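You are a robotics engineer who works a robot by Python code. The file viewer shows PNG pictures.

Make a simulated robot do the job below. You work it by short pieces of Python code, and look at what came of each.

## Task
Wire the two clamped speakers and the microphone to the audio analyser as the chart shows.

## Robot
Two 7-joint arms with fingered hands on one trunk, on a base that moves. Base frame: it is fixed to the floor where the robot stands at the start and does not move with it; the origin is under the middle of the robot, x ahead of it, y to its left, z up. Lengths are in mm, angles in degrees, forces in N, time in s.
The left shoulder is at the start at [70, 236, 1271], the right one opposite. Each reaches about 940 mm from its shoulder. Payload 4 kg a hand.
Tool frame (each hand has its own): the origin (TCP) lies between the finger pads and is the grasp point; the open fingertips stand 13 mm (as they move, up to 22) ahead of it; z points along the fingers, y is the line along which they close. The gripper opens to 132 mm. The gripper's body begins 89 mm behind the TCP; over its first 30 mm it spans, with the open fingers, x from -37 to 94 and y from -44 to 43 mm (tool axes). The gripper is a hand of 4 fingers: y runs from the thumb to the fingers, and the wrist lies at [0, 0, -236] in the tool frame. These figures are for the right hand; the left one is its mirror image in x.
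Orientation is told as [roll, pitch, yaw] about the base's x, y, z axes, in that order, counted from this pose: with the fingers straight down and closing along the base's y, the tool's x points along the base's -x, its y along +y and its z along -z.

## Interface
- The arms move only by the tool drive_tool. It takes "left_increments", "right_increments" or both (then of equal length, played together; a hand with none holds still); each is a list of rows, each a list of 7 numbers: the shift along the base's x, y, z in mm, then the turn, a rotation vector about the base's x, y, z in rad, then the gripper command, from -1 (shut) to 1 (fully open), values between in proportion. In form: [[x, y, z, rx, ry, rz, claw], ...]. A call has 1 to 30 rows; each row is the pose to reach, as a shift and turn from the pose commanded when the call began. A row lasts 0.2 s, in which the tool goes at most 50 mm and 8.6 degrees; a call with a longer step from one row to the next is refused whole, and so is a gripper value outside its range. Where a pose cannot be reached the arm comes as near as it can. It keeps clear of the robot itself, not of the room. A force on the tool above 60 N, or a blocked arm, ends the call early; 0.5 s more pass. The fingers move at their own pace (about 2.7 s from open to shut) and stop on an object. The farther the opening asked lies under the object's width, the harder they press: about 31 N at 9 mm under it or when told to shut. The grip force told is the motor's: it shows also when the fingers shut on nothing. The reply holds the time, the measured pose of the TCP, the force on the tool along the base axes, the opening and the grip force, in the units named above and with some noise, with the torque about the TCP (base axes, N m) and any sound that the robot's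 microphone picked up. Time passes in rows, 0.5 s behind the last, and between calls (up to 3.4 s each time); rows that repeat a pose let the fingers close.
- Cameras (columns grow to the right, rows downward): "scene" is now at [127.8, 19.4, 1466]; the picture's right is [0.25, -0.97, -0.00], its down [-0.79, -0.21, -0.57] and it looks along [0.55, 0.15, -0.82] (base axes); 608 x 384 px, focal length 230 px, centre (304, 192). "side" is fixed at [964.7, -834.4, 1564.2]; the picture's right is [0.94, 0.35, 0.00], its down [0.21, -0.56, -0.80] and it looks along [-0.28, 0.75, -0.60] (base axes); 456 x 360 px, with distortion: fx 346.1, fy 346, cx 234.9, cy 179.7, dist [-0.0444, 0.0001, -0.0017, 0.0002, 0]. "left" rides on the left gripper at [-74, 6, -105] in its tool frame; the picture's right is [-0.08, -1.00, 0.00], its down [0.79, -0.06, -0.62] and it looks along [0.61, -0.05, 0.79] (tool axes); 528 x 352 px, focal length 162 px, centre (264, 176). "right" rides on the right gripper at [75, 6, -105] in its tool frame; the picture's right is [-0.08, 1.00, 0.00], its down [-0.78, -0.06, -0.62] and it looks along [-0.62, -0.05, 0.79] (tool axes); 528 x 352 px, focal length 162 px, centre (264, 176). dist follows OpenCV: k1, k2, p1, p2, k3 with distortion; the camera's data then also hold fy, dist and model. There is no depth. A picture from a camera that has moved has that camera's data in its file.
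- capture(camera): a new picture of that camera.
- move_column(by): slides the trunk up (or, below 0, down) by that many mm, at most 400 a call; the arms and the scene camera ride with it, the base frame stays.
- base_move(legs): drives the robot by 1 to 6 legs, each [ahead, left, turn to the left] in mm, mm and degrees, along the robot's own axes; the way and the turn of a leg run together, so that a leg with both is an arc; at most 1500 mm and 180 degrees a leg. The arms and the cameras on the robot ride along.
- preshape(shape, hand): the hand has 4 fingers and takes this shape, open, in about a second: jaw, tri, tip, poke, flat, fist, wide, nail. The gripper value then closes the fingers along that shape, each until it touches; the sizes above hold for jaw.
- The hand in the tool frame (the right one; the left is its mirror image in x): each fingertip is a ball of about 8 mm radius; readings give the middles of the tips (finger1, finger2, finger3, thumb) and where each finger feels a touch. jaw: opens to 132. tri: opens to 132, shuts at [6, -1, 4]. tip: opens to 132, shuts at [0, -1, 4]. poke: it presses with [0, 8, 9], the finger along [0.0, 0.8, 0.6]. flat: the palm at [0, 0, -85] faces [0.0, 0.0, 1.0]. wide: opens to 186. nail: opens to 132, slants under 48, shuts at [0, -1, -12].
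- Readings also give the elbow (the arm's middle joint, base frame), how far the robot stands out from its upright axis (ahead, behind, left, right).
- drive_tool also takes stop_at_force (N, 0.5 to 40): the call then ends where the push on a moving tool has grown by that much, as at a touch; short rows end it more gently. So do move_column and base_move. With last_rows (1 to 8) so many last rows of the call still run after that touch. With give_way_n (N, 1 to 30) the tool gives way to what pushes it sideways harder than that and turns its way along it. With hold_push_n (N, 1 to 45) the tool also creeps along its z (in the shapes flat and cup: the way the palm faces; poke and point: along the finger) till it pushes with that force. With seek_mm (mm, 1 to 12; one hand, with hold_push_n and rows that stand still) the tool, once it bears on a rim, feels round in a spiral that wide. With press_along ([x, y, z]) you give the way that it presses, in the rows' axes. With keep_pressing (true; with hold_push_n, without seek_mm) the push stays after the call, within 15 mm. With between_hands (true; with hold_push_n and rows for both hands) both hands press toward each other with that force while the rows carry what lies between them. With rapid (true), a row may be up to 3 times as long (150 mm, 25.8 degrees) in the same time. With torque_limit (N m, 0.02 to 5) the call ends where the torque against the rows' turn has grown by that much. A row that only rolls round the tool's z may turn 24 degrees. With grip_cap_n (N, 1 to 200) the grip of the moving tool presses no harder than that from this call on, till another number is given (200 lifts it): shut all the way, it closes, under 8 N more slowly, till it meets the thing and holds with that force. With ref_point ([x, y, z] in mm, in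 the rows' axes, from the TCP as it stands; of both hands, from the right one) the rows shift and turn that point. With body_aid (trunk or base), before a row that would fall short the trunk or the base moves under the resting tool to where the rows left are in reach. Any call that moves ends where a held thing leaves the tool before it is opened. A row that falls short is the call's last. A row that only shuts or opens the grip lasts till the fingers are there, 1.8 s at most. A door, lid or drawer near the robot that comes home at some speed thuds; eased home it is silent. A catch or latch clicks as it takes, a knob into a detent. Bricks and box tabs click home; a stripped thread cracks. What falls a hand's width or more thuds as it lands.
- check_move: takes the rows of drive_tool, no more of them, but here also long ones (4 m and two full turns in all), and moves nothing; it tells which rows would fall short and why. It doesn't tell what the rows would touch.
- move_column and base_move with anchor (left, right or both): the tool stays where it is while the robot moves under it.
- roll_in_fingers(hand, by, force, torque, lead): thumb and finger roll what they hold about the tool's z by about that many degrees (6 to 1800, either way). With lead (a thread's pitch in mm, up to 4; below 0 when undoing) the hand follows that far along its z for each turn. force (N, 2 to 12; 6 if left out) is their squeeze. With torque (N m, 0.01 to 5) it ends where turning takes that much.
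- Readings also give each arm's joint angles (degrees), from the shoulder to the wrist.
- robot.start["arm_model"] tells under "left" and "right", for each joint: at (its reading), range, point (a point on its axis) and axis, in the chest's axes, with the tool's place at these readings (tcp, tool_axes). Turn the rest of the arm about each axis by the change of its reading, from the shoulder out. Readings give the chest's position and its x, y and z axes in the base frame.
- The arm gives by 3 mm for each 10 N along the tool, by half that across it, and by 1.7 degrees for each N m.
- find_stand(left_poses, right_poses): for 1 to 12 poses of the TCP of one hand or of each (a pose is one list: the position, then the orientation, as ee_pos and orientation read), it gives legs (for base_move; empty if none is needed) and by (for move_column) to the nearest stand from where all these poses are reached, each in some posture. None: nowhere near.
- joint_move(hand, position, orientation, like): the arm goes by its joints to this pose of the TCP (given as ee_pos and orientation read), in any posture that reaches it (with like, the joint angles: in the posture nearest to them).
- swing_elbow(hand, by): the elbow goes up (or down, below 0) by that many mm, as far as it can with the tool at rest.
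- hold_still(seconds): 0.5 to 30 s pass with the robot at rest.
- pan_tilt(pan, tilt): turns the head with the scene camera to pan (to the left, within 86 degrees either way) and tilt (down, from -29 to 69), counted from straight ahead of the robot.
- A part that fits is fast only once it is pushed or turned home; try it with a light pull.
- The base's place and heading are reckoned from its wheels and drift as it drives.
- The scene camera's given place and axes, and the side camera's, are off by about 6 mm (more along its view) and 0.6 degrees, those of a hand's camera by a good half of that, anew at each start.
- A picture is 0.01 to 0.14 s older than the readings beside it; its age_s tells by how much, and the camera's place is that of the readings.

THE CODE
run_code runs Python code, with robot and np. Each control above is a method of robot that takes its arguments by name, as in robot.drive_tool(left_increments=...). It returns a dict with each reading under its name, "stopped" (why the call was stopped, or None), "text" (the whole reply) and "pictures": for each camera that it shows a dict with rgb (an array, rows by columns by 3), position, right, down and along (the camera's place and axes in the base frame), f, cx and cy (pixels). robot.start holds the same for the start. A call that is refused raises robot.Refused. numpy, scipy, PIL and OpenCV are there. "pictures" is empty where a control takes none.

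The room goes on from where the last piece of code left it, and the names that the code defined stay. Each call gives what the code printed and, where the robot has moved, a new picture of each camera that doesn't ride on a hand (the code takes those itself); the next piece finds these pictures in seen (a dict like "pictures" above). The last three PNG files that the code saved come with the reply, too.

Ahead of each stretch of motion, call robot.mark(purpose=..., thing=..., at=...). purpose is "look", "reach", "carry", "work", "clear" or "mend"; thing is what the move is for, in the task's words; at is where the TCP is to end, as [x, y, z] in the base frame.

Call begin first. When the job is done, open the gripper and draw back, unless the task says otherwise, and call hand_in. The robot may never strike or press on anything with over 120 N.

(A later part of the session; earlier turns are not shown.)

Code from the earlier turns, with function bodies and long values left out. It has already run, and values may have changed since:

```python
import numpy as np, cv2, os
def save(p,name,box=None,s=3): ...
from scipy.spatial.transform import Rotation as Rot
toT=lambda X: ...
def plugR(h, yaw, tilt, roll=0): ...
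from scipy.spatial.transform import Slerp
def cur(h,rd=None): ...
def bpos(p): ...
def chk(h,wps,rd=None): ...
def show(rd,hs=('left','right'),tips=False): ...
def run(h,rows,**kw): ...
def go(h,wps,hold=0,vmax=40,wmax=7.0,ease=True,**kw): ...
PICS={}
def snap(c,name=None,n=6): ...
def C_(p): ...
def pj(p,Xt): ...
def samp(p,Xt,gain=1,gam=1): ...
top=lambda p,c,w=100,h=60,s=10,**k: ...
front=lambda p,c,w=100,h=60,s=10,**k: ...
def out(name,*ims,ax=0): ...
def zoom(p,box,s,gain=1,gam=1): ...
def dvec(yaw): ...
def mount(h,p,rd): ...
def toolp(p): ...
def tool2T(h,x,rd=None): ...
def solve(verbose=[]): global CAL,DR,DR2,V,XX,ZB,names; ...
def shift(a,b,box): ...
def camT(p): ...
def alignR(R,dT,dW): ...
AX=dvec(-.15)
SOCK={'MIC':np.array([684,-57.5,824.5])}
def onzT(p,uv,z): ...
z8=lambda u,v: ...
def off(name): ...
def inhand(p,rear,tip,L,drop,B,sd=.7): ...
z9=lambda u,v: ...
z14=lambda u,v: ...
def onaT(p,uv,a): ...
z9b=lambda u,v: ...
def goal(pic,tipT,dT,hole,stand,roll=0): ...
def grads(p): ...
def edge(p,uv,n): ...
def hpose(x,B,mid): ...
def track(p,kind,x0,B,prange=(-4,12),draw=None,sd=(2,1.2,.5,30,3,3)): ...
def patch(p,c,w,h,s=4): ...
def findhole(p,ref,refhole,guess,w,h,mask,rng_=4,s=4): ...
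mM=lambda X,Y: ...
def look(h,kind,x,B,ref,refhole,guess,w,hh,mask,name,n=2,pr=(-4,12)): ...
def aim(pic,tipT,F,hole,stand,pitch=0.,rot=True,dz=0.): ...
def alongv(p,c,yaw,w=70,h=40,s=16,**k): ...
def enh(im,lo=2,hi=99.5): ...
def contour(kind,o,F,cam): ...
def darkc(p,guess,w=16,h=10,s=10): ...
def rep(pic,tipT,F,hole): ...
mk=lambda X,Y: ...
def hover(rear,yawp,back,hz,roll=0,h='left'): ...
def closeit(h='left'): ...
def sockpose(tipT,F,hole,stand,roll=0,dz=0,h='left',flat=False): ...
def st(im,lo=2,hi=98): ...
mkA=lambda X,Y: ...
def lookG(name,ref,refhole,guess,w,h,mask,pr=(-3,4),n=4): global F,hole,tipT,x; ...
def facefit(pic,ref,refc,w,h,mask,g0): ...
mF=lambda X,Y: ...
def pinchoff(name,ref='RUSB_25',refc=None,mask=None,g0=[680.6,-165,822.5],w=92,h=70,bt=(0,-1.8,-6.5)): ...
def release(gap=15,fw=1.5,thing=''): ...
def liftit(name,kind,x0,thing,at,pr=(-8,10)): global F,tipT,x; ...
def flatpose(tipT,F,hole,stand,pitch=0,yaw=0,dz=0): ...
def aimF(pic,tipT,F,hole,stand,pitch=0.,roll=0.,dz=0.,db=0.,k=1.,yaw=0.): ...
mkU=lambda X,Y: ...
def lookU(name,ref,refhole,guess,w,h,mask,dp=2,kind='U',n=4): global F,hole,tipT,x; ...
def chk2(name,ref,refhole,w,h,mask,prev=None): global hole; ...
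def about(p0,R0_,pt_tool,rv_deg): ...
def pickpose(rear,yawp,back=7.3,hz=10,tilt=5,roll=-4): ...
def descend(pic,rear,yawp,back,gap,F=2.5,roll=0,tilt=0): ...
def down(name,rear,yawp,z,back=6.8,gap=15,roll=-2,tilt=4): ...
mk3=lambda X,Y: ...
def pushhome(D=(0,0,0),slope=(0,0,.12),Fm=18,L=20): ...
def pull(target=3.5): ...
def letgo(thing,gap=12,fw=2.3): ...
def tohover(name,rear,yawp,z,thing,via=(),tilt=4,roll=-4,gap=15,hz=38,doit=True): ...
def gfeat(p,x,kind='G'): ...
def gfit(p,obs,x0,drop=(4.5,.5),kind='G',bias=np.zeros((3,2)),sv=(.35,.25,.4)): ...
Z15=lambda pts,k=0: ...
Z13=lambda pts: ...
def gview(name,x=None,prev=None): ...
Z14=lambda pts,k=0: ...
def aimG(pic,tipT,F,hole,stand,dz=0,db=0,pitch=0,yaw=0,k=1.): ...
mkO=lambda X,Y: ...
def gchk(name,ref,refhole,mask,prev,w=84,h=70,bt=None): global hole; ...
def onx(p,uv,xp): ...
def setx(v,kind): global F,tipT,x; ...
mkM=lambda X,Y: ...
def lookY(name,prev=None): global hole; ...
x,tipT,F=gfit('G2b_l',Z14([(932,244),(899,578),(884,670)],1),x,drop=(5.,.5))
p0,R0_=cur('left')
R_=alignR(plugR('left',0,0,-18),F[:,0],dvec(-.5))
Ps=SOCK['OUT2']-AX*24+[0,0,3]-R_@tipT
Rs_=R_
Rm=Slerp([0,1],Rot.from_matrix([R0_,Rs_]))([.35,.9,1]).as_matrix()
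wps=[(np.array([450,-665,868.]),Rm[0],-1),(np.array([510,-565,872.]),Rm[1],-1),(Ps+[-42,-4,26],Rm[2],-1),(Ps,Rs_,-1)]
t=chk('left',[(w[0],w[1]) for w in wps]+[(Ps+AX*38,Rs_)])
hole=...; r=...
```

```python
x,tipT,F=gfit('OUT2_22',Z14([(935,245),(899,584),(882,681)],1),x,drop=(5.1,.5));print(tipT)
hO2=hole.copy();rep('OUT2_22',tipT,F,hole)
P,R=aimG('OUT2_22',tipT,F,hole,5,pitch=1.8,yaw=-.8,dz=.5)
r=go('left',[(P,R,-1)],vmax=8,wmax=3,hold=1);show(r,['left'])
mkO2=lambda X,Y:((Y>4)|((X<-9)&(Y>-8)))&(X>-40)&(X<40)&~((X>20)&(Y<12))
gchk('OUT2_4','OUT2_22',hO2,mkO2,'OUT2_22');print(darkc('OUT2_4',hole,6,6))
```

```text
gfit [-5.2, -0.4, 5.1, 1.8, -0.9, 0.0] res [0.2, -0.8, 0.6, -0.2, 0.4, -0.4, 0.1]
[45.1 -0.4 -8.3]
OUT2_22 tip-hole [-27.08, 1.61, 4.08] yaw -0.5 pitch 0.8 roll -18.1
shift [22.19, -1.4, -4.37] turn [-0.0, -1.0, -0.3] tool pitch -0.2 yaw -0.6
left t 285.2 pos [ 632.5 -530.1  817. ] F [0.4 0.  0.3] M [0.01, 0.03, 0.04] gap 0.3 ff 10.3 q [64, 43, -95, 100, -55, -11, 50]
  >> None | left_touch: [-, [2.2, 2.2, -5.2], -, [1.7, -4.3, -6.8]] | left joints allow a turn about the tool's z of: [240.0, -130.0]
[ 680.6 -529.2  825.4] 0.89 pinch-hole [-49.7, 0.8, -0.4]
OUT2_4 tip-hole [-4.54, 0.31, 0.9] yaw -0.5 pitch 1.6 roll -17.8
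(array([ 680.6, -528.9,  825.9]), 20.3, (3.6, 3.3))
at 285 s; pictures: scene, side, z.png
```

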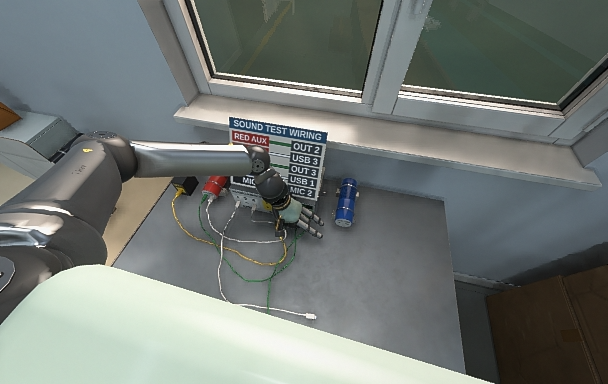

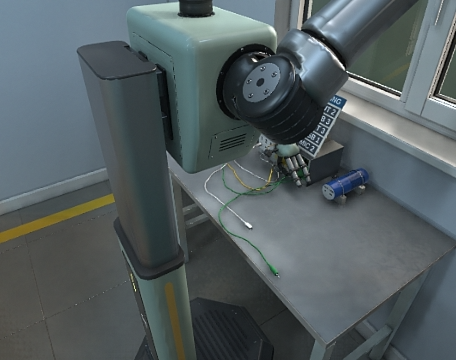

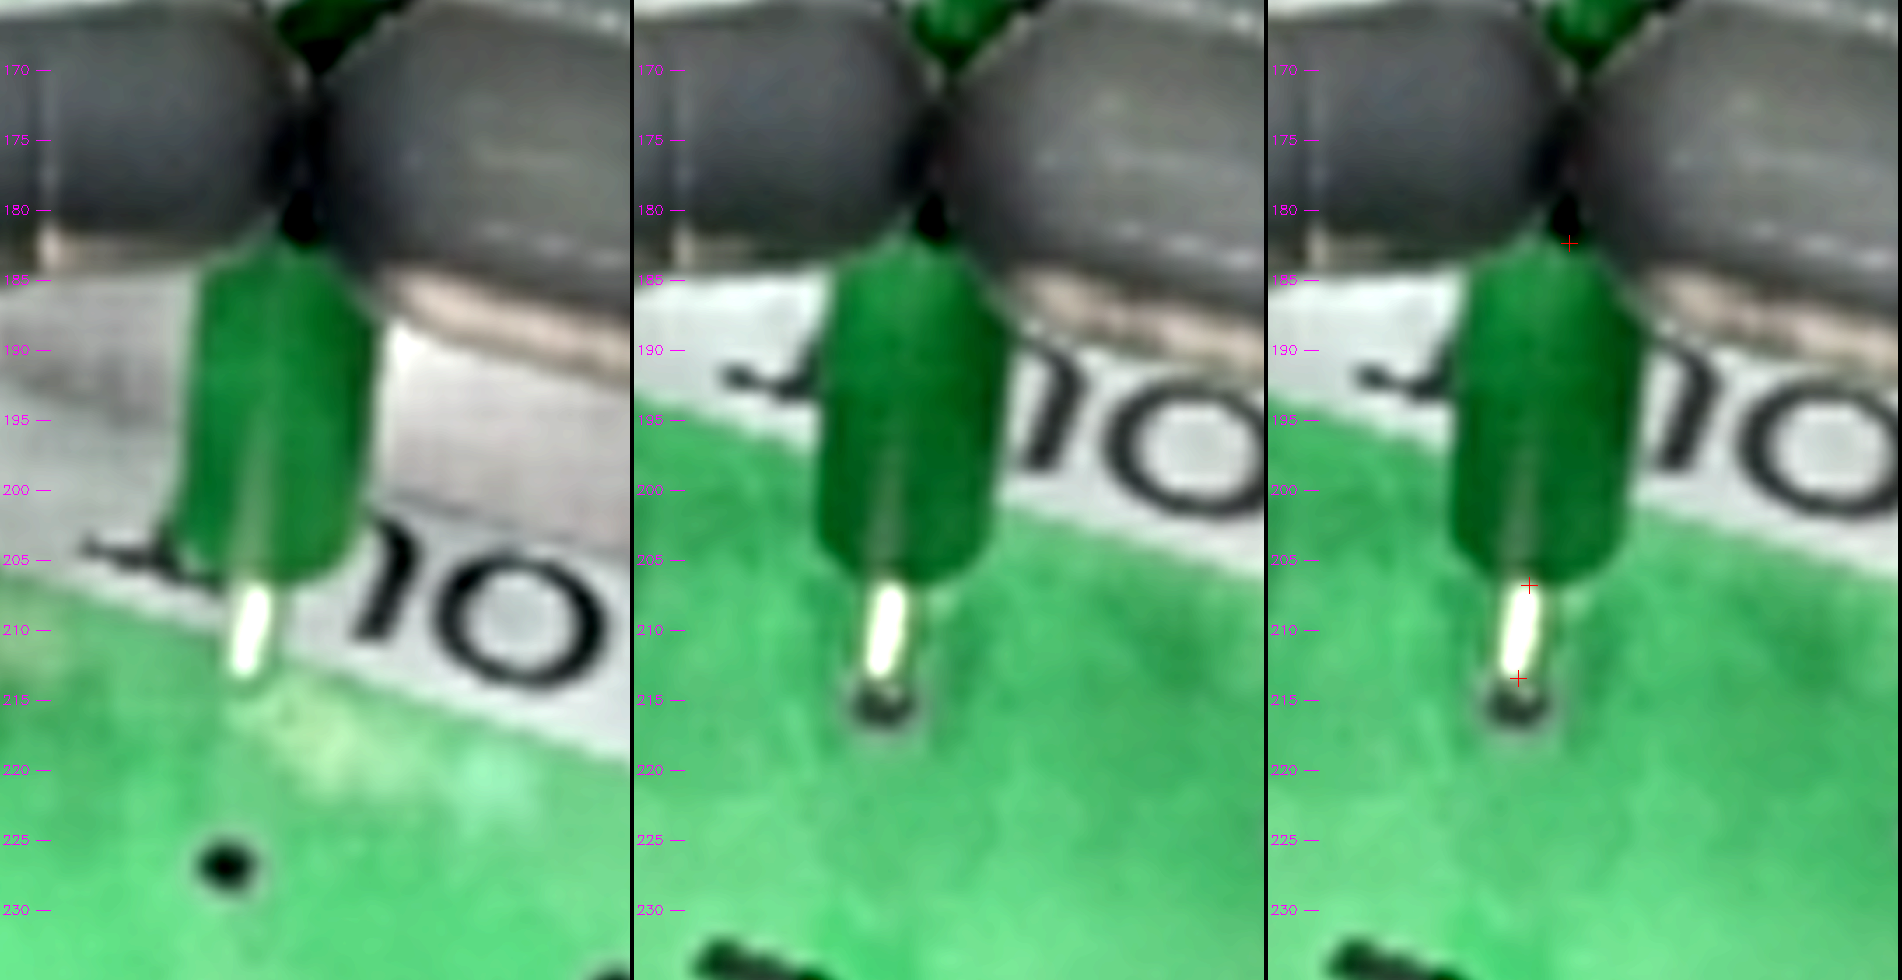

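```python
p0,R0_=cur('left')
robot.mark(purpose='work',thing='green plug into analyser OUT 2',at=bpos(p0+AX*18))
rows=[(p0+np.array([0,-.35,-1.3])+AX*s,R0_,-1) for s in (1.2,2.5,3.7,5,6.2,7.5,9,11,13)]
r=run('left',rows,stop_at_force=2.5);show(r,['left'])
gchk('OUT2_1','OUT2_22',hO2,mkO2,'OUT2_4')
```

```text
left t 287.4 pos [ 641.6 -532.5  814.5] F [-0.5 -0.3  0.4] M [0.01, 0.01, 0.0] gap 0.3 ff 13.3 q [64, 42, -95, 98, -55, -11, 49]
  >> stopped in row 8 (left hand): the force on the tool changed by as much as was asked; the commanded pose now lies on the row's line, as far along as the tool got | left_touch: [-, [3.0, 2.0, -5.9], -, [2.4, -4.1, -5.5]] | left joints allow a turn about the tool's z of: [240.0, -130.0] | stopped in row 8 (left hand): the force on the tool changed by as much as was asked; the commanded pose now lies on the row's line, as far along as the tool got
[ 680.6 -529.7  823.1] 0.85 pinch-hole [-43.1, 0.3, -2.4]
OUT2_1 tip-hole [2.05, -0.21, -1.06] yaw -0.5 pitch 1.6 roll -17.8
at 287 s; pictures: scene, side, z.png
```

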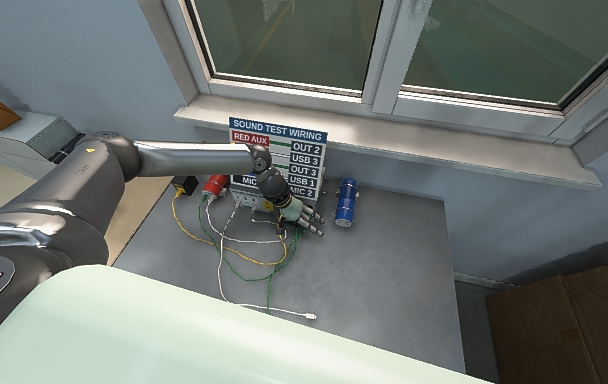

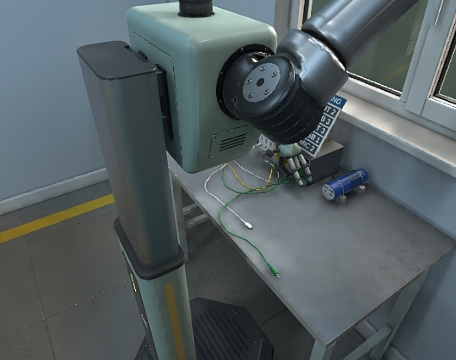

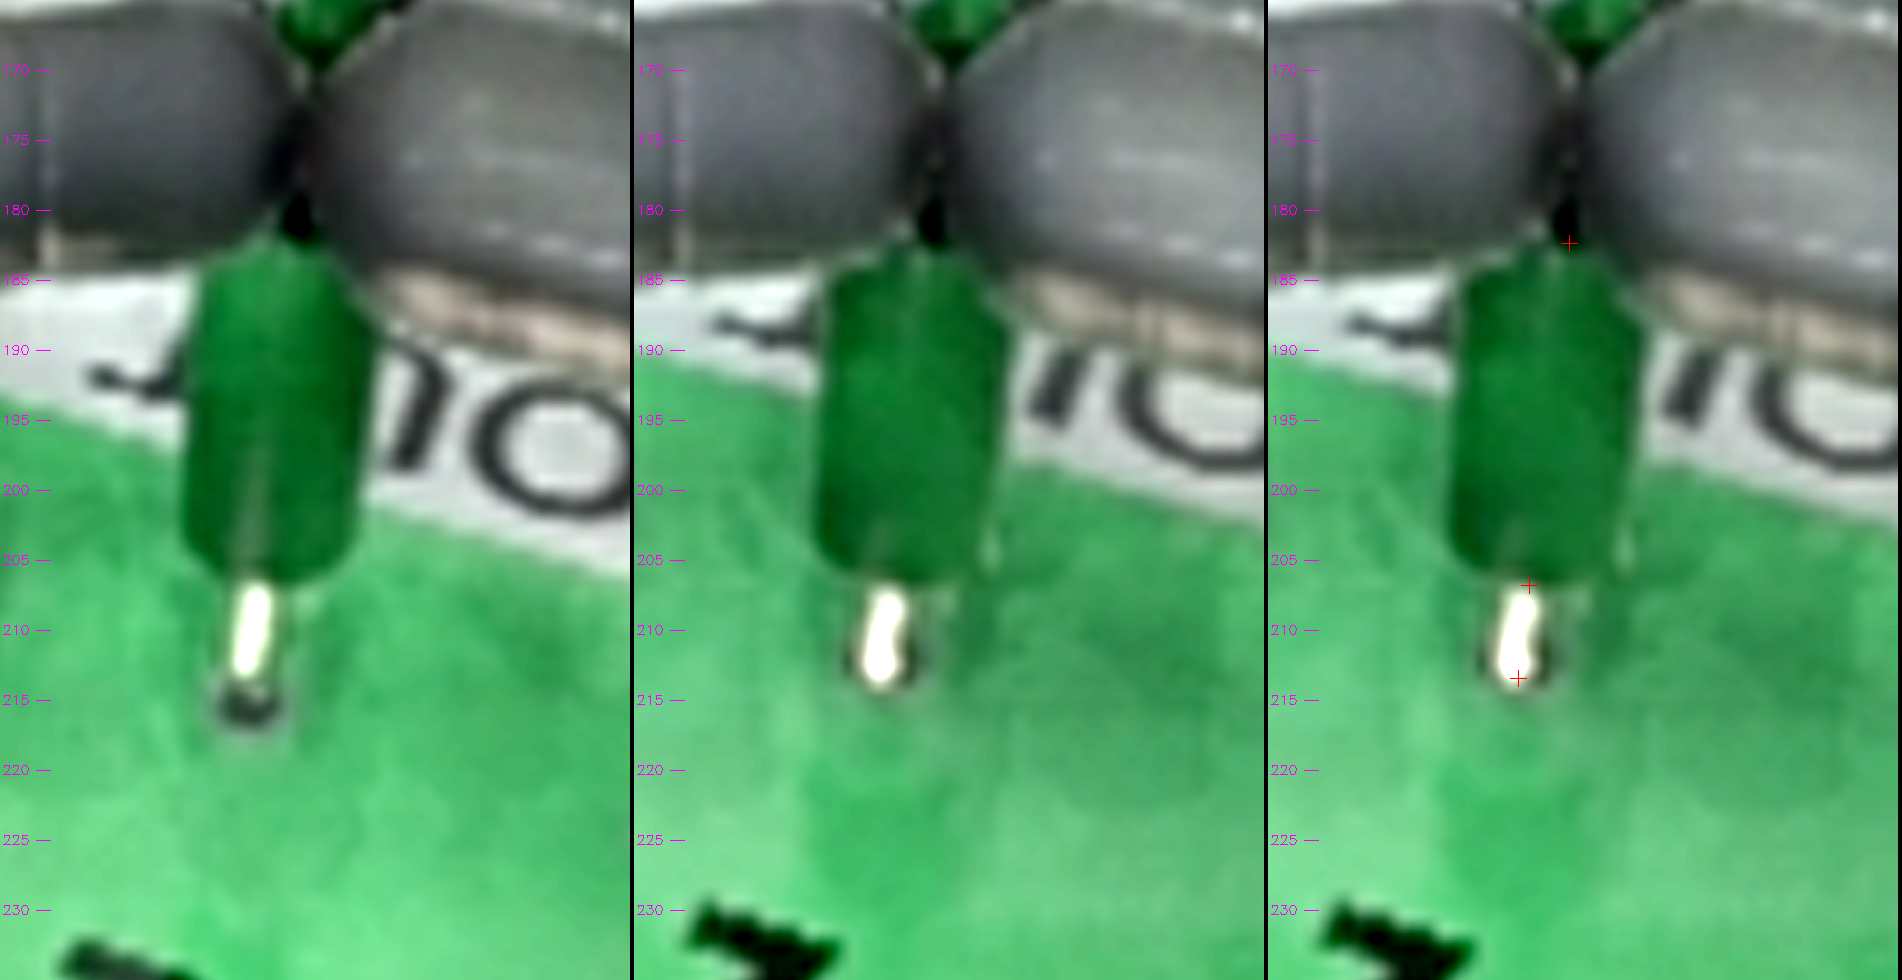

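```python
p0,R0_=cur('left');rows=[]
for k,kr,s in((.5,0,1.),(1,.2,2.2),(1,.6,3.4),(1,1,4.5)):
    p1,R1=about(p0,R0_,(0,-1,-7),np.array([0,-3.5,-.8])*kr);rows.append((p1+np.array([0,0.,2.9])*k+AX*s,R1,-1))
r=run('left',rows,stop_at_force=9);show(r,['left'])
gchk('OUT2_0','OUT2_22',hO2,mkO2,'OUT2_1')
```

```text
left t 288.7 pos [ 644.1 -533.4  817.8] F [-1.6 -0.2 -1.4] M [-0.01, 0.06, 0.02] gap 0.3 ff 22.2 q [63, 44, -95, 100, -52, -14, 48]
  >> None | left_touch: [-, [3.4, 1.7, -5.0], -, [2.8, -4.7, -5.0]] | left joints allow a turn about the tool's z of: [240.0, -130.0]
[ 680.6 -528.6  825.5] 0.84 pinch-hole [-39.8, -0.1, 0.5]
OUT2_0 tip-hole [5.14, -1.13, 4.56] yaw -1.2 pitch 5.1 roll -18.0
at 289 s; pictures: scene, side, z.png
```

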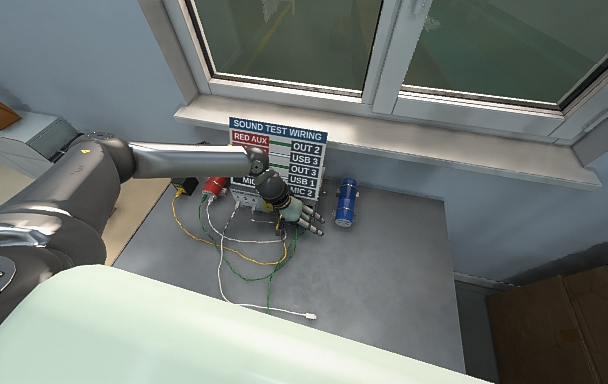

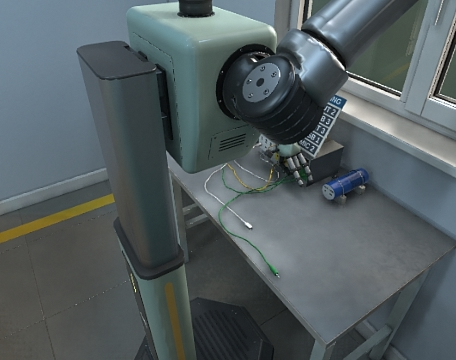

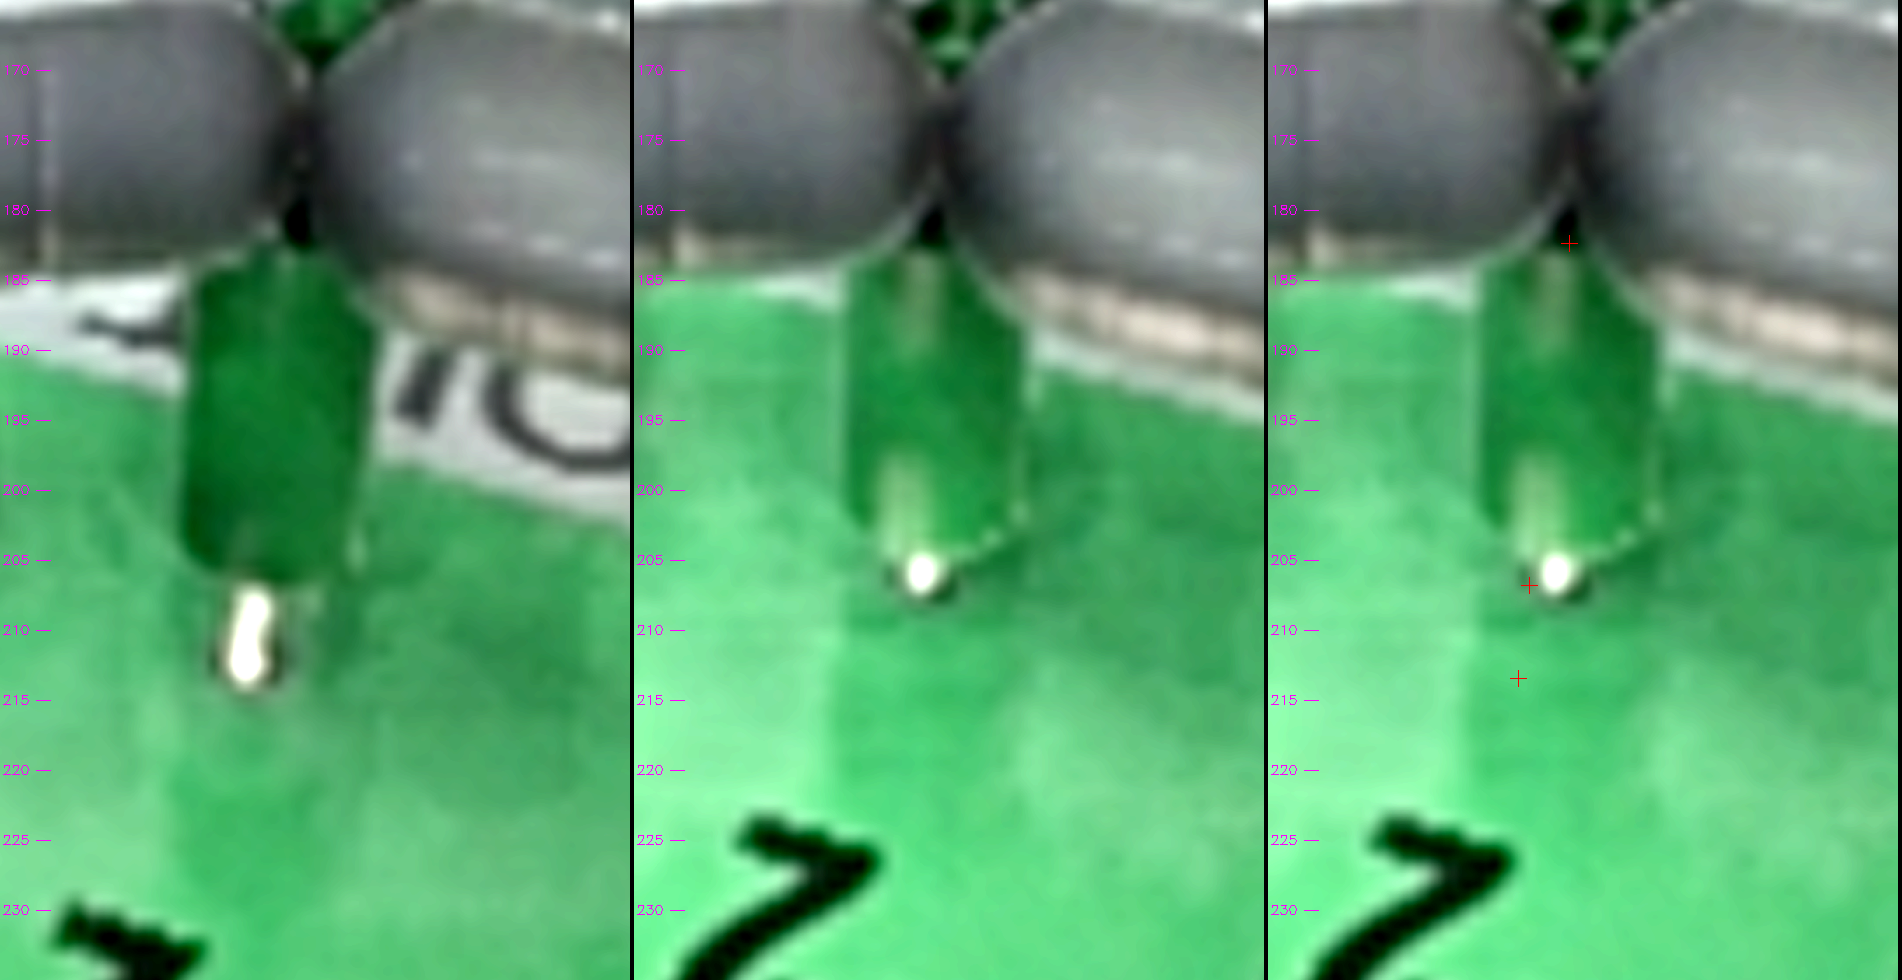

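```python
r=pushhome(D=(0,0,-.1),slope=(0,0,.12),L=24)
gchk('OUT2_h','OUT2_22',hO2,mkO2,'OUT2_0')
if 'snap' in r['text'] and toT(np.array(r['left_force']))[0]<2.5:
    r=pull(3);gchk('OUT2_p','OUT2_22',hO2,mkO2,'OUT2_h')
```

```text
left t 290.9 pos [ 646.8 -531.9  818.9] F [-4.1 -0.  -0.2] M [-0.01, 0.03, 0.03] gap 0.3 ff 22.1 q [64, 43, -95, 99, -53, -13, 47]
  >> stopped in row 8 (left hand): the force on the tool changed by as much as was asked; the commanded pose now lies on the row's line, as far along as the tool got | left_touch: [-, [3.3, 1.1, -4.9], -, [2.5, -4.1, -5.3]] | left joints allow a turn about the tool's z of: [240.0, -130.0] | stopped in row 8 (left hand): the force on the tool changed by as much as was asked; the commanded pose now lies on the row's line, as far along as the tool got
[ 680.6 -530.2  825.2] 0.84 pinch-hole [-35.2, 0.3, -0.8]
OUT2_h tip-hole [9.81, -1.17, 2.86] yaw -1.7 pitch 4.7 roll -17.6
at 291 s; pictures: scene, side, z.png
```

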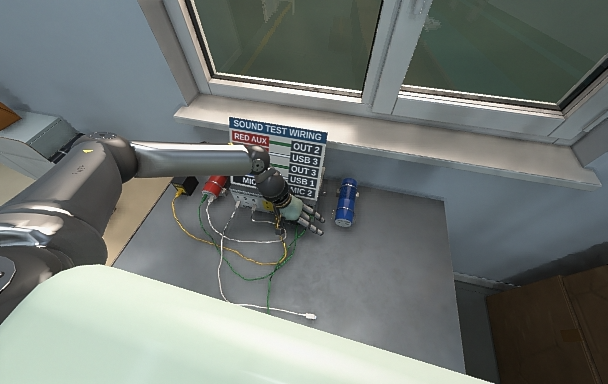

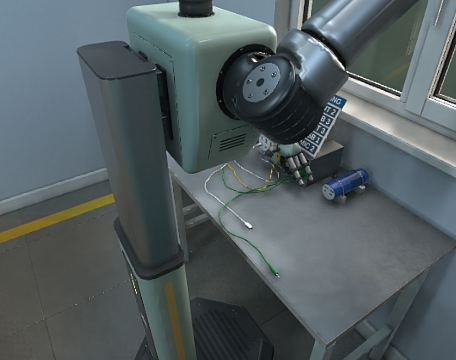

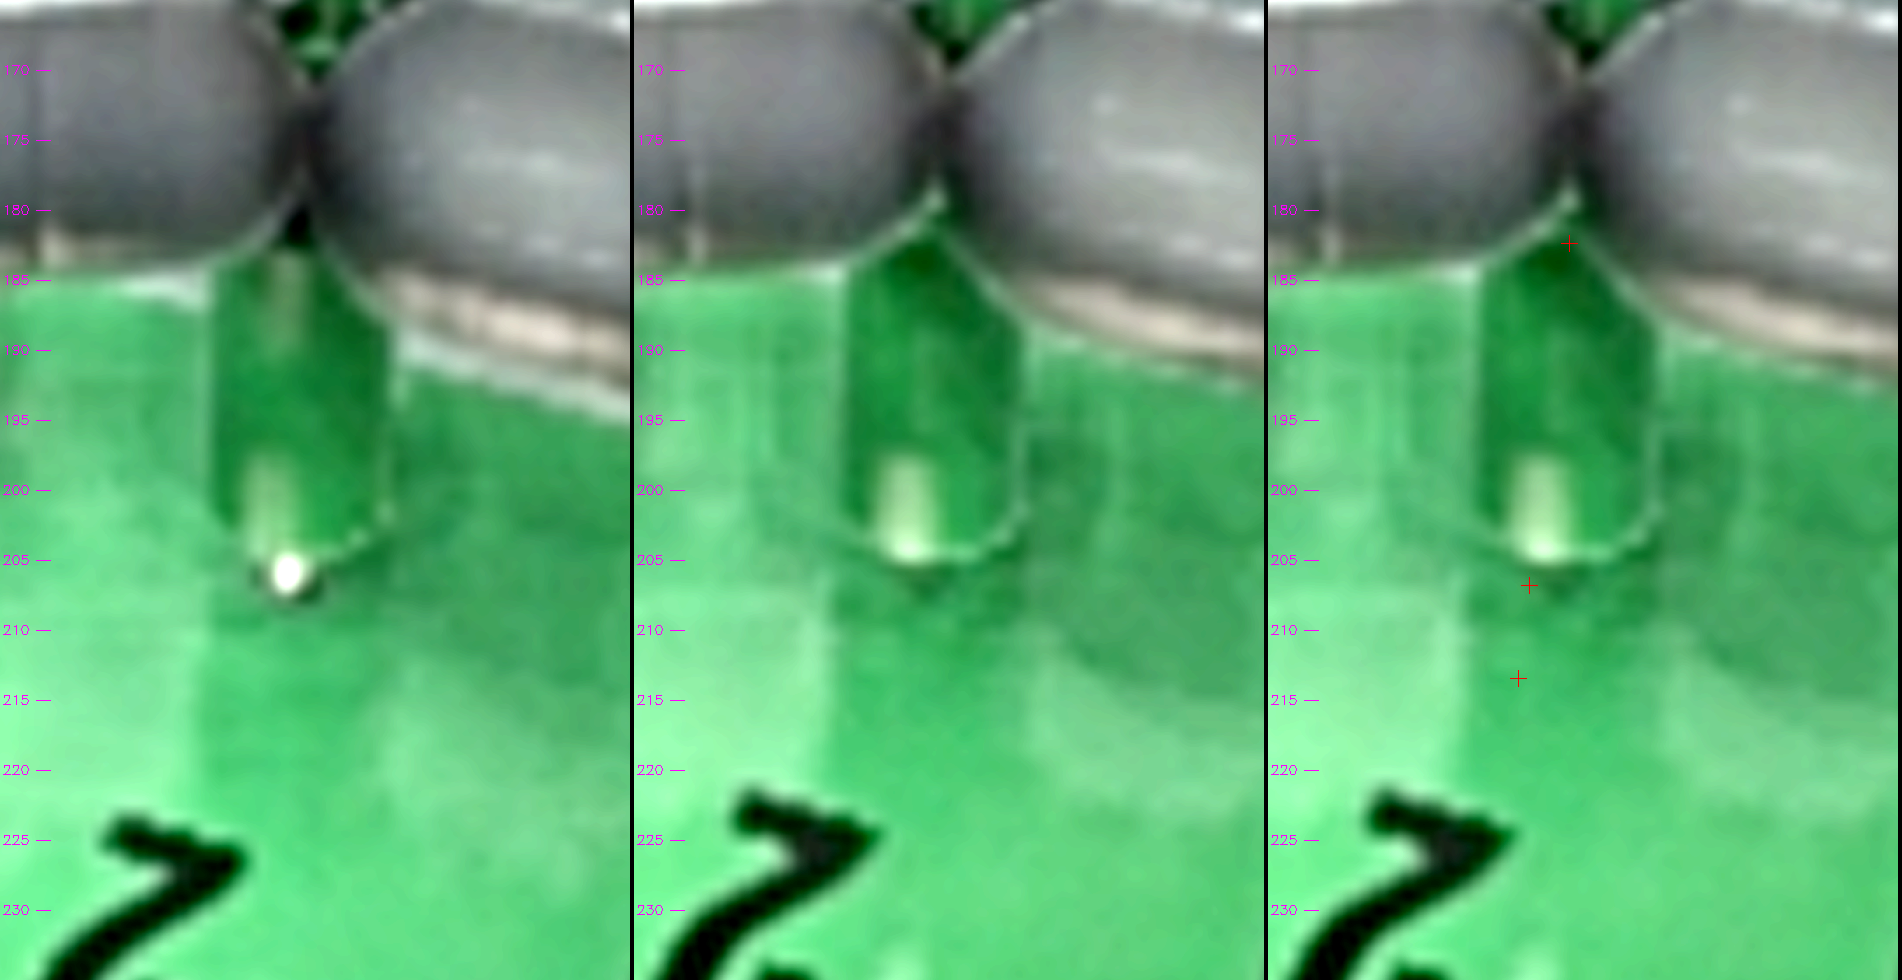

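```python
p0,R0_=cur('left')
r=run('left',[(p0-AX*1.5+[0,-.2,1.8],R0_,-1)]);show(r,['left'])
r=pushhome(slope=(0,0,.14),Fm=20,L=22)
gchk('OUT2_i','OUT2_22',hO2,mkO2,'OUT2_h')
if 'snap' in r['text'] and toT(np.array(r['left_force']))[0]<2.5:
    r=pull(3);gchk('OUT2_p','OUT2_22',hO2,mkO2,'OUT2_i')
```

```text
left t 291.7 pos [ 646.2 -533.2  819.7] F [-0.9  0.4 -3.4] M [-0.02, 0.12, 0.0] gap 0.3 ff 22.1 q [63, 44, -95, 100, -53, -14, 48]
  >> None | left_touch: [-, [1.4, 1.3, -5.0], -, [4.3, -3.7, -4.2]] | left joints allow a turn about the tool's z of: [240.0, -130.0]
left t 294.1 pos [ 650.3 -533.5  818.9] F [-4.3  1.8 -2. ] M [-0.01, 0.07, 0.07] gap 0.3 ff 22.0 q [64, 43, -94, 99, -54, -13, 47]
  >> stopped in row 10 (left hand): the force on the tool changed by as much as was asked; the commanded pose now lies on the row's line, as far along as the tool got | left_touch: [-, [2.1, 1.2, -4.8], -, [3.3, -3.7, -5.0]] | left joints allow a turn about the tool's z of: [240.0, -130.0] | heard: snap | stopped in row 10 (left hand): the force on the tool changed by as much as was asked; the commanded pose now lies on the row's line, as far along as the tool got
[ 680.6 -529.1  823.5] 0.82 pinch-hole [-32.6, -0.1, 2.2]
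OUT2_i tip-hole [12.39, -1.42, 5.88] yaw -1.5 pitch 4.7 roll -17.5
left t 294.8 pos [ 650.8 -532.9  820.7] F [ 3.8  1.3 -3.9] M [-0.04, 0.12, 0.0] gap 0.3 ff 22.3 q [63, 44, -94, 99, -54, -13, 47]
  >> None | left_touch: [-, [2.2, 1.2, -5.2], -, [3.1, -3.6, -5.0]] | left joints allow a turn about the tool's z of: [240.0, -130.0]
[ 680.6 -529.   824.9] 0.84 pinch-hole [-32.3, -0.2, 2.9]
OUT2_p tip-hole [12.72, -1.41, 6.92] yaw -1.4 pitch 5.1 roll -18.0
at 295 s; pictures: scene, side, z.png
```

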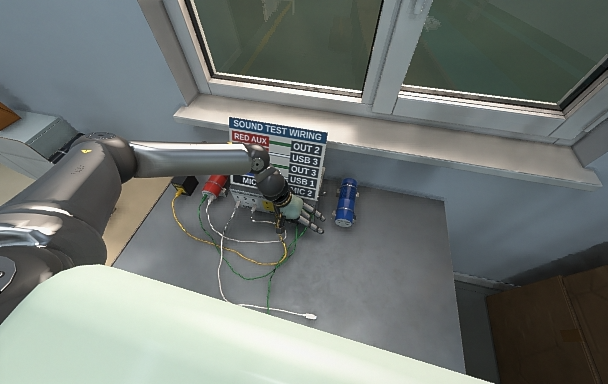

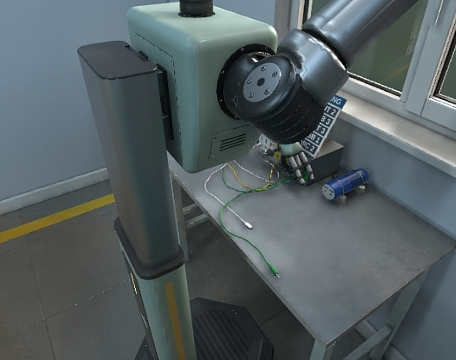

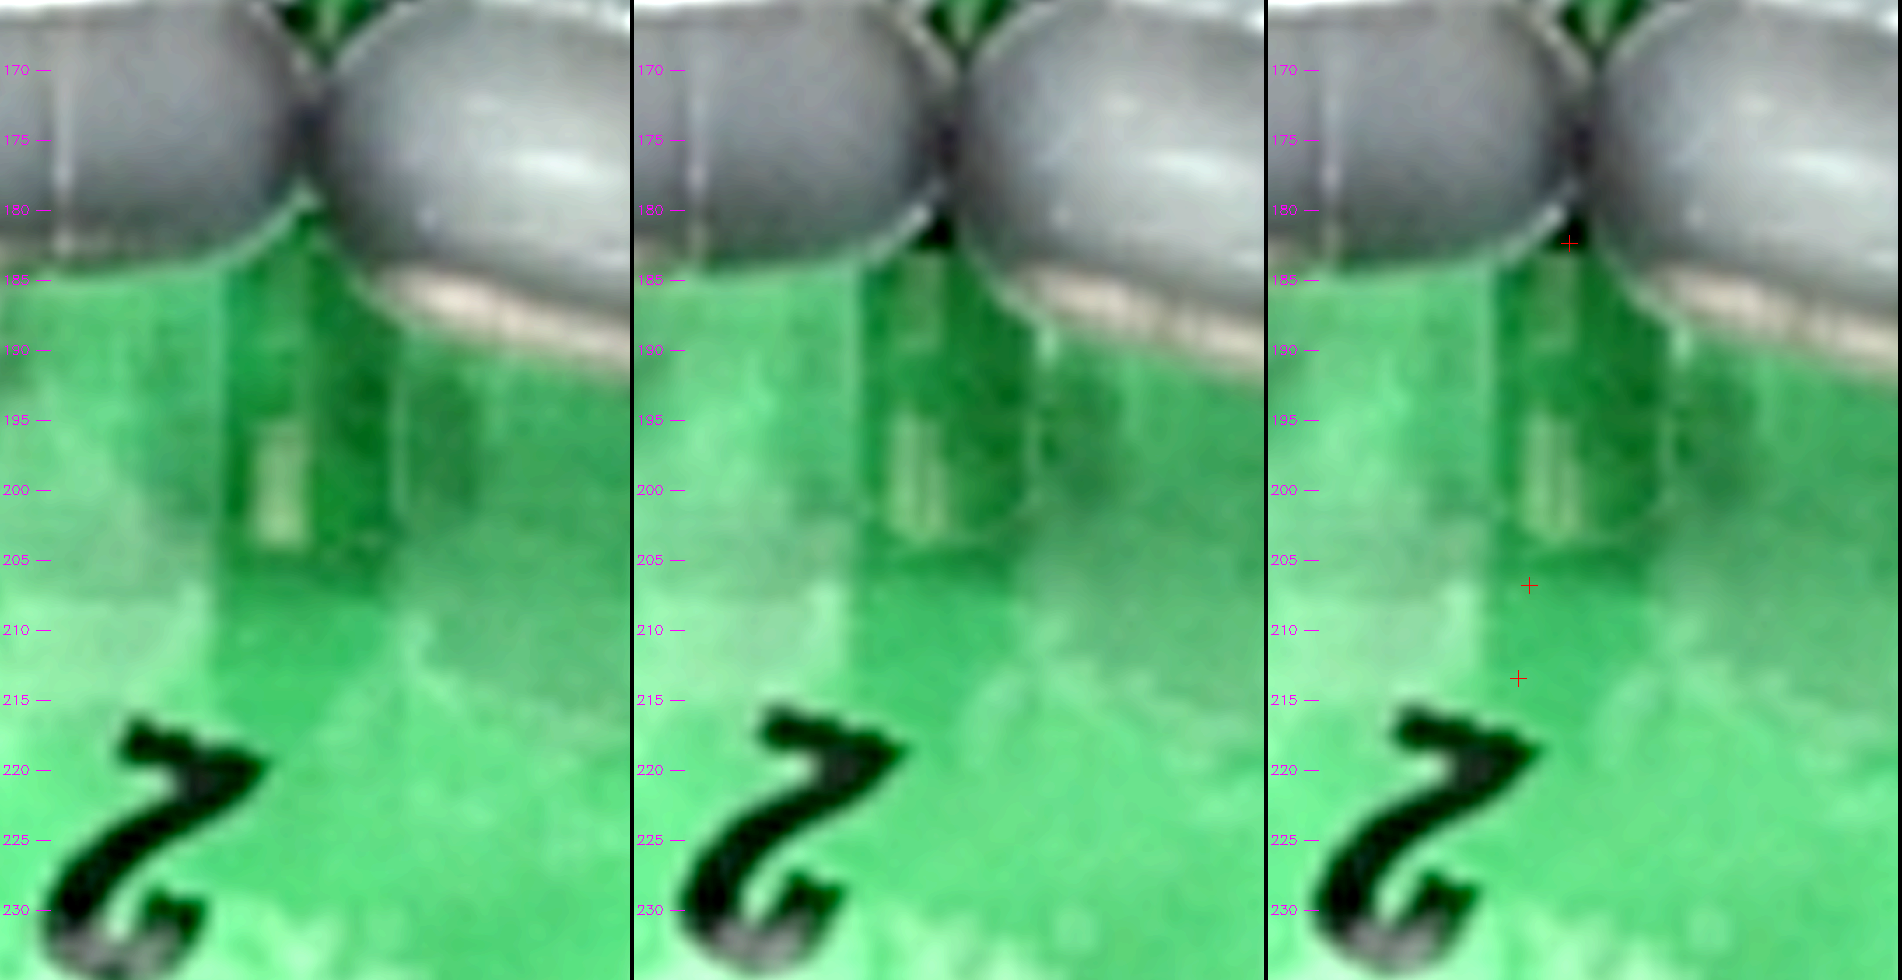

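```python
def frontgap(name,uv,hole,r=5.75):
    p=C_(name);c=toT(p['position']);d=toT(p['along']+p['right']*(uv[0]-p['cx'])/p['f']+p['down']*(uv[1]-p['cy'])/p['f'])
    v=c-hole;e=v-(v@AX)*AX;D=np.linalg.norm(e);e/=D;t=(r-D)/(d@e);return round(float((hole-(c+t*d))@AX),1)
print('gap OUT2',frontgap('OUT2_p',Z14([(940,546)],1)[0],hole),'OUT2 before',frontgap('OUT2_h',Z14([(930,562)],1)[0],np.array([680.6,-530.2,825.2])),'OUT3',frontgap('OUT3_p',Z14([(900,585)],1)[0],np.array([680.6,-559.,825.9])))
if letgo('green plug in OUT 2',gap=12,fw=1.2):
    tohover('W1b',[382,-617.5],-88,783.7,'second white cable, right plug',via=[([490,-570,885],.55)],tilt=4,roll=-5,gap=14,hz=40)
```

```text
gap OUT2 -0.7 OUT2 before 5.1 OUT3 0.7
left t 295.7 pos [ 648.1 -533.   822.8] F [-0.5 -0.4 -0.4] M [0.01, 0.01, -0.01] gap 11.6 ff 0.0 q [63, 44, -94, 100, -54, -13, 47]
  tips [[-22.7, 100.8, -10.9], [-0.7, 14.7, -11.3], [22.5, 99.8, -10.3], [0.0, -16.3, -12.6]]
  >> None | left joints allow a turn about the tool's z of: [240.0, -130.0]
every row is in reach
left t 299.2 pos [ 380.4 -610.7  807.6] F [0.  0.1 0.8] M [-0.02, 0.02, 0.03] gap 13.4 ff 0.1 q [62, 19, -114, 123, -70, -36, 15]
  tips [[-23.1, 102.4, -12.4], [-0.7, 14.7, -11.3], [22.8, 102.1, -12.4], [-0.2, -16.8, -12.9]]
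  >> None | left joints allow a turn about the tool's z of: [200.0, -160.0]
elbow [ 542.4 -340.4 1167.9]
at 299 s; pictures: scene, side, z.png, l.png
```

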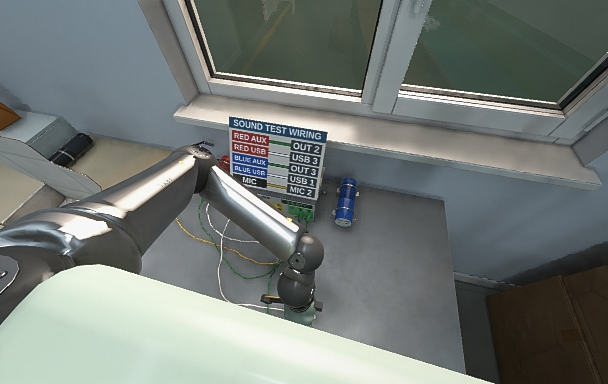

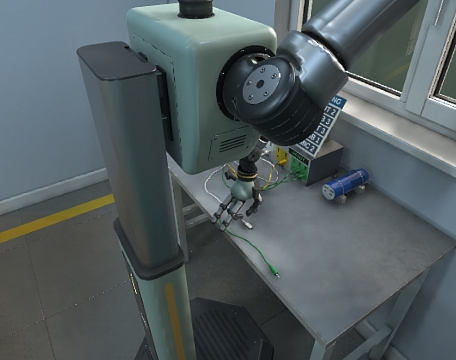

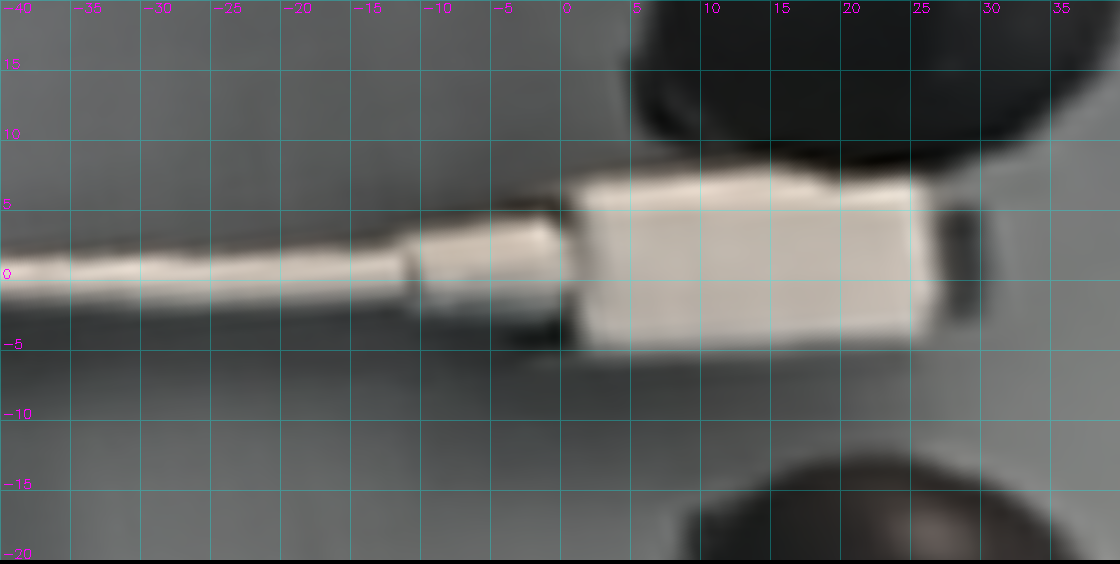

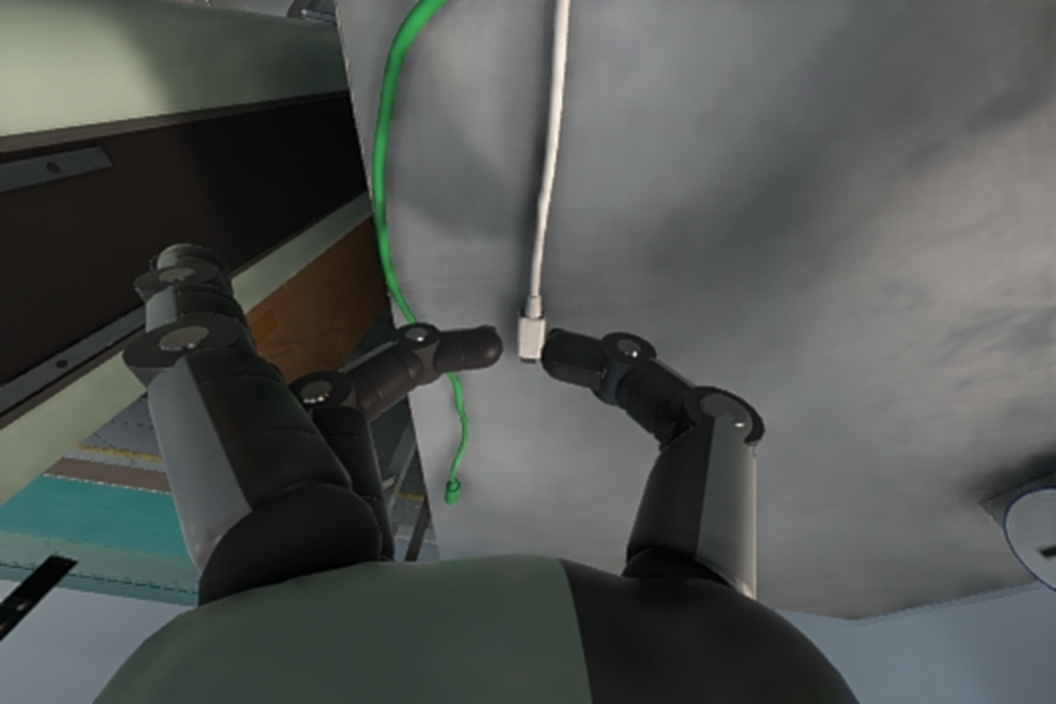

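```python
down('W1b',[383.,-616.4],-86.2,783.7,back=6.8,gap=14,roll=-4.5,tilt=4)
```

```text
left t 301.7 pos [ 382.8 -614.2  778.4] F [0.3 0.1 2.1] M [-0.01, -0.03, 0.02] gap 13.8 ff 0.2 q [59, 19, -115, 118, -66, -39, 10]
  tips [[-23.1, 102.4, -12.4], [-0.7, 14.7, -11.3], [22.8, 102.1, -12.4], [-0.2, -16.8, -12.9]]
  >> stopped in row 4 (left hand): the force on the tool changed by as much as was asked; the commanded pose now lies on the row's line, as far along as the tool got | left_touch: [-, -, -, [-0.8, -16.8, -3.1]] | left joints allow a turn about the tool's z of: [200.0, -170.0] | stopped in row 4 (left hand): the force on the tool changed by as much as was asked; the commanded pose now lies on the row's line, as far along as the tool got
pinch along -6.3 side 1.0 height 10.3
at 302 s; pictures: scene, side, z.png
```

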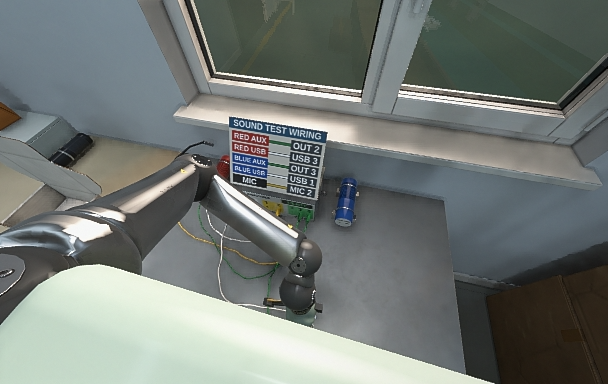

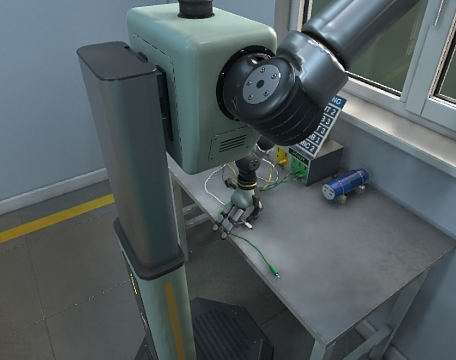

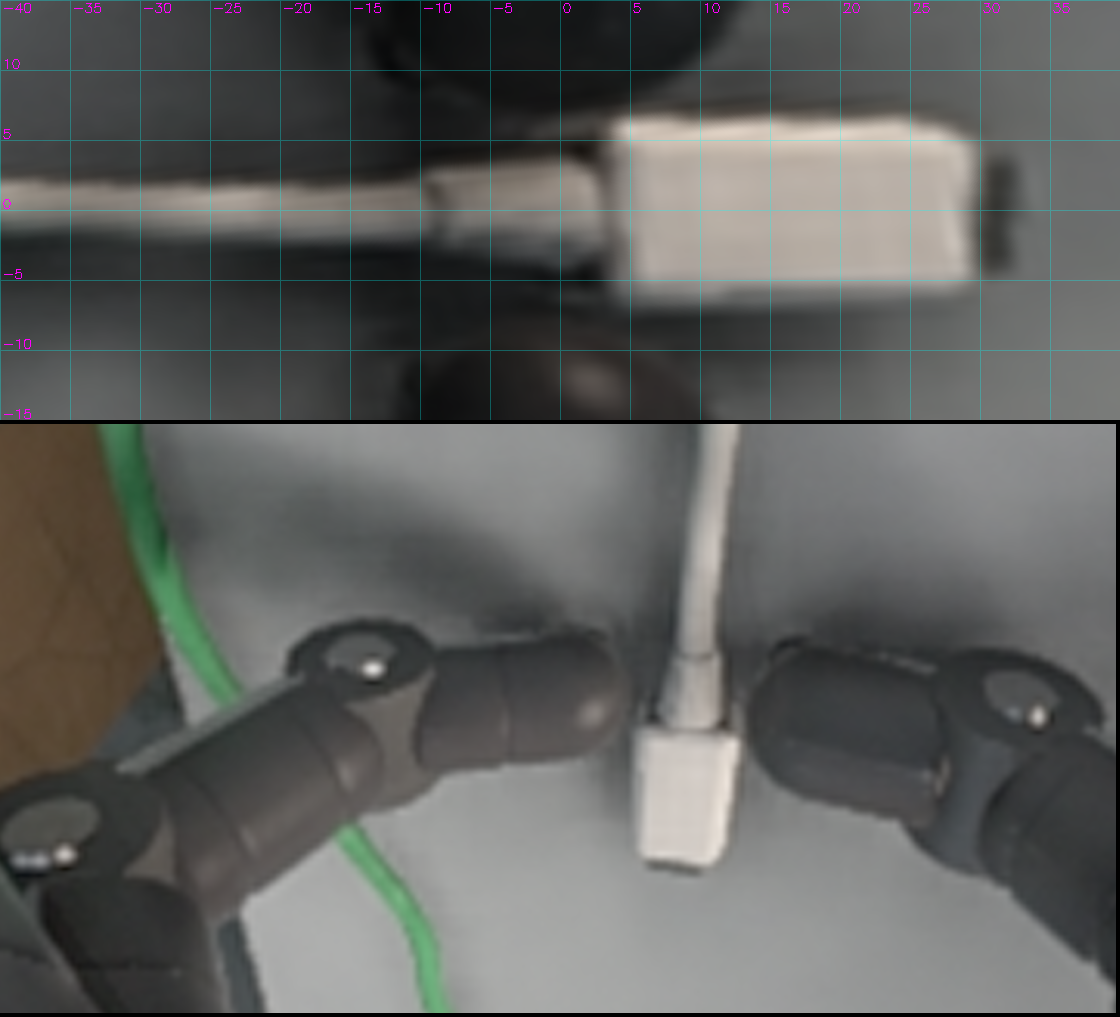

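```python
r=closeit()
p=snap('left','W1b_c',3)
if r['left_finger_force']>3:
    liftit('W1b_l','U',[-8.8,-.5,5,1,0,7],'white USB plug to the blue speaker USB socket',[615,-691,815])
save(PICS['W1b_l'],'l.png',s=2)
```

```text
left t 304.4 pos [ 383.4 -612.1  776.9] F [1.2 0.9 4. ] M [0.01, -0.03, 0.0] gap 2.5 ff 7.2 q [59, 19, -115, 118, -66, -39, 10]
  tips [[-22.4, 78.0, 4.3], [0.7, 7.0, -12.0], [22.8, 80.3, 2.9], [0.3, -10.9, -13.7]]
  >> None | left_mean force: [0.28, 0.96, 3.58] | left_touch: [-, [2.2, 2.4, -7.7], -, [0.2, -7.2, -7.4]] | right_mean force: [-0.17, -0.01, 0.17] | left joints allow a turn about the tool's z of: [200.0, -170.0]
left t 305.2 pos [ 383.4 -612.1  776.8] F [0.9 0.6 4.8] M [-0.02, -0.01, -0.03] gap 1.0 ff 14.0 q [59, 19, -115, 118, -66, -39, 10]
  tips [[-23.3, 77.7, 2.8], [0.4, 6.5, -10.6], [22.7, 79.5, 3.4], [-0.3, -9.5, -13.7]]
  >> None | left_mean force: [0.16, 1.26, 4.09] | left_touch: [-, [2.0, 0.8, -8.3], [22.6, 72.1, 3.4], [1.2, -5.8, -8.1]] | right_mean force: [-0.2, -0.36, -0.59] | left joints allow a turn about the tool's z of: [200.0, -170.0]
left t 307.1 pos [ 384.3 -611.5  822.9] F [-0.2  0.2 -0.1] M [-0.04, -0.01, 0.0] gap 0.0 ff 21.6 q [66, 17, -116, 126, -70, -35, 21]
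  tips [[-23.3, 77.7, 2.8], [0.4, 6.5, -10.6], [23.3, 77.7, 3.8], [0.3, -10.4, -13.3]]
  >> None | left_touch: [-, [1.9, 2.4, -7.1], -, [2.4, -3.3, -8.0]] | left joints allow a turn about the tool's z of: [200.0, -150.0]
[-10.6   0.6   5.1   1.   -3.2   4.2] 6.8589948499219195 [41.5  0.2 -7.6]
at 307 s; pictures: scene, side, z.png, l.png
```

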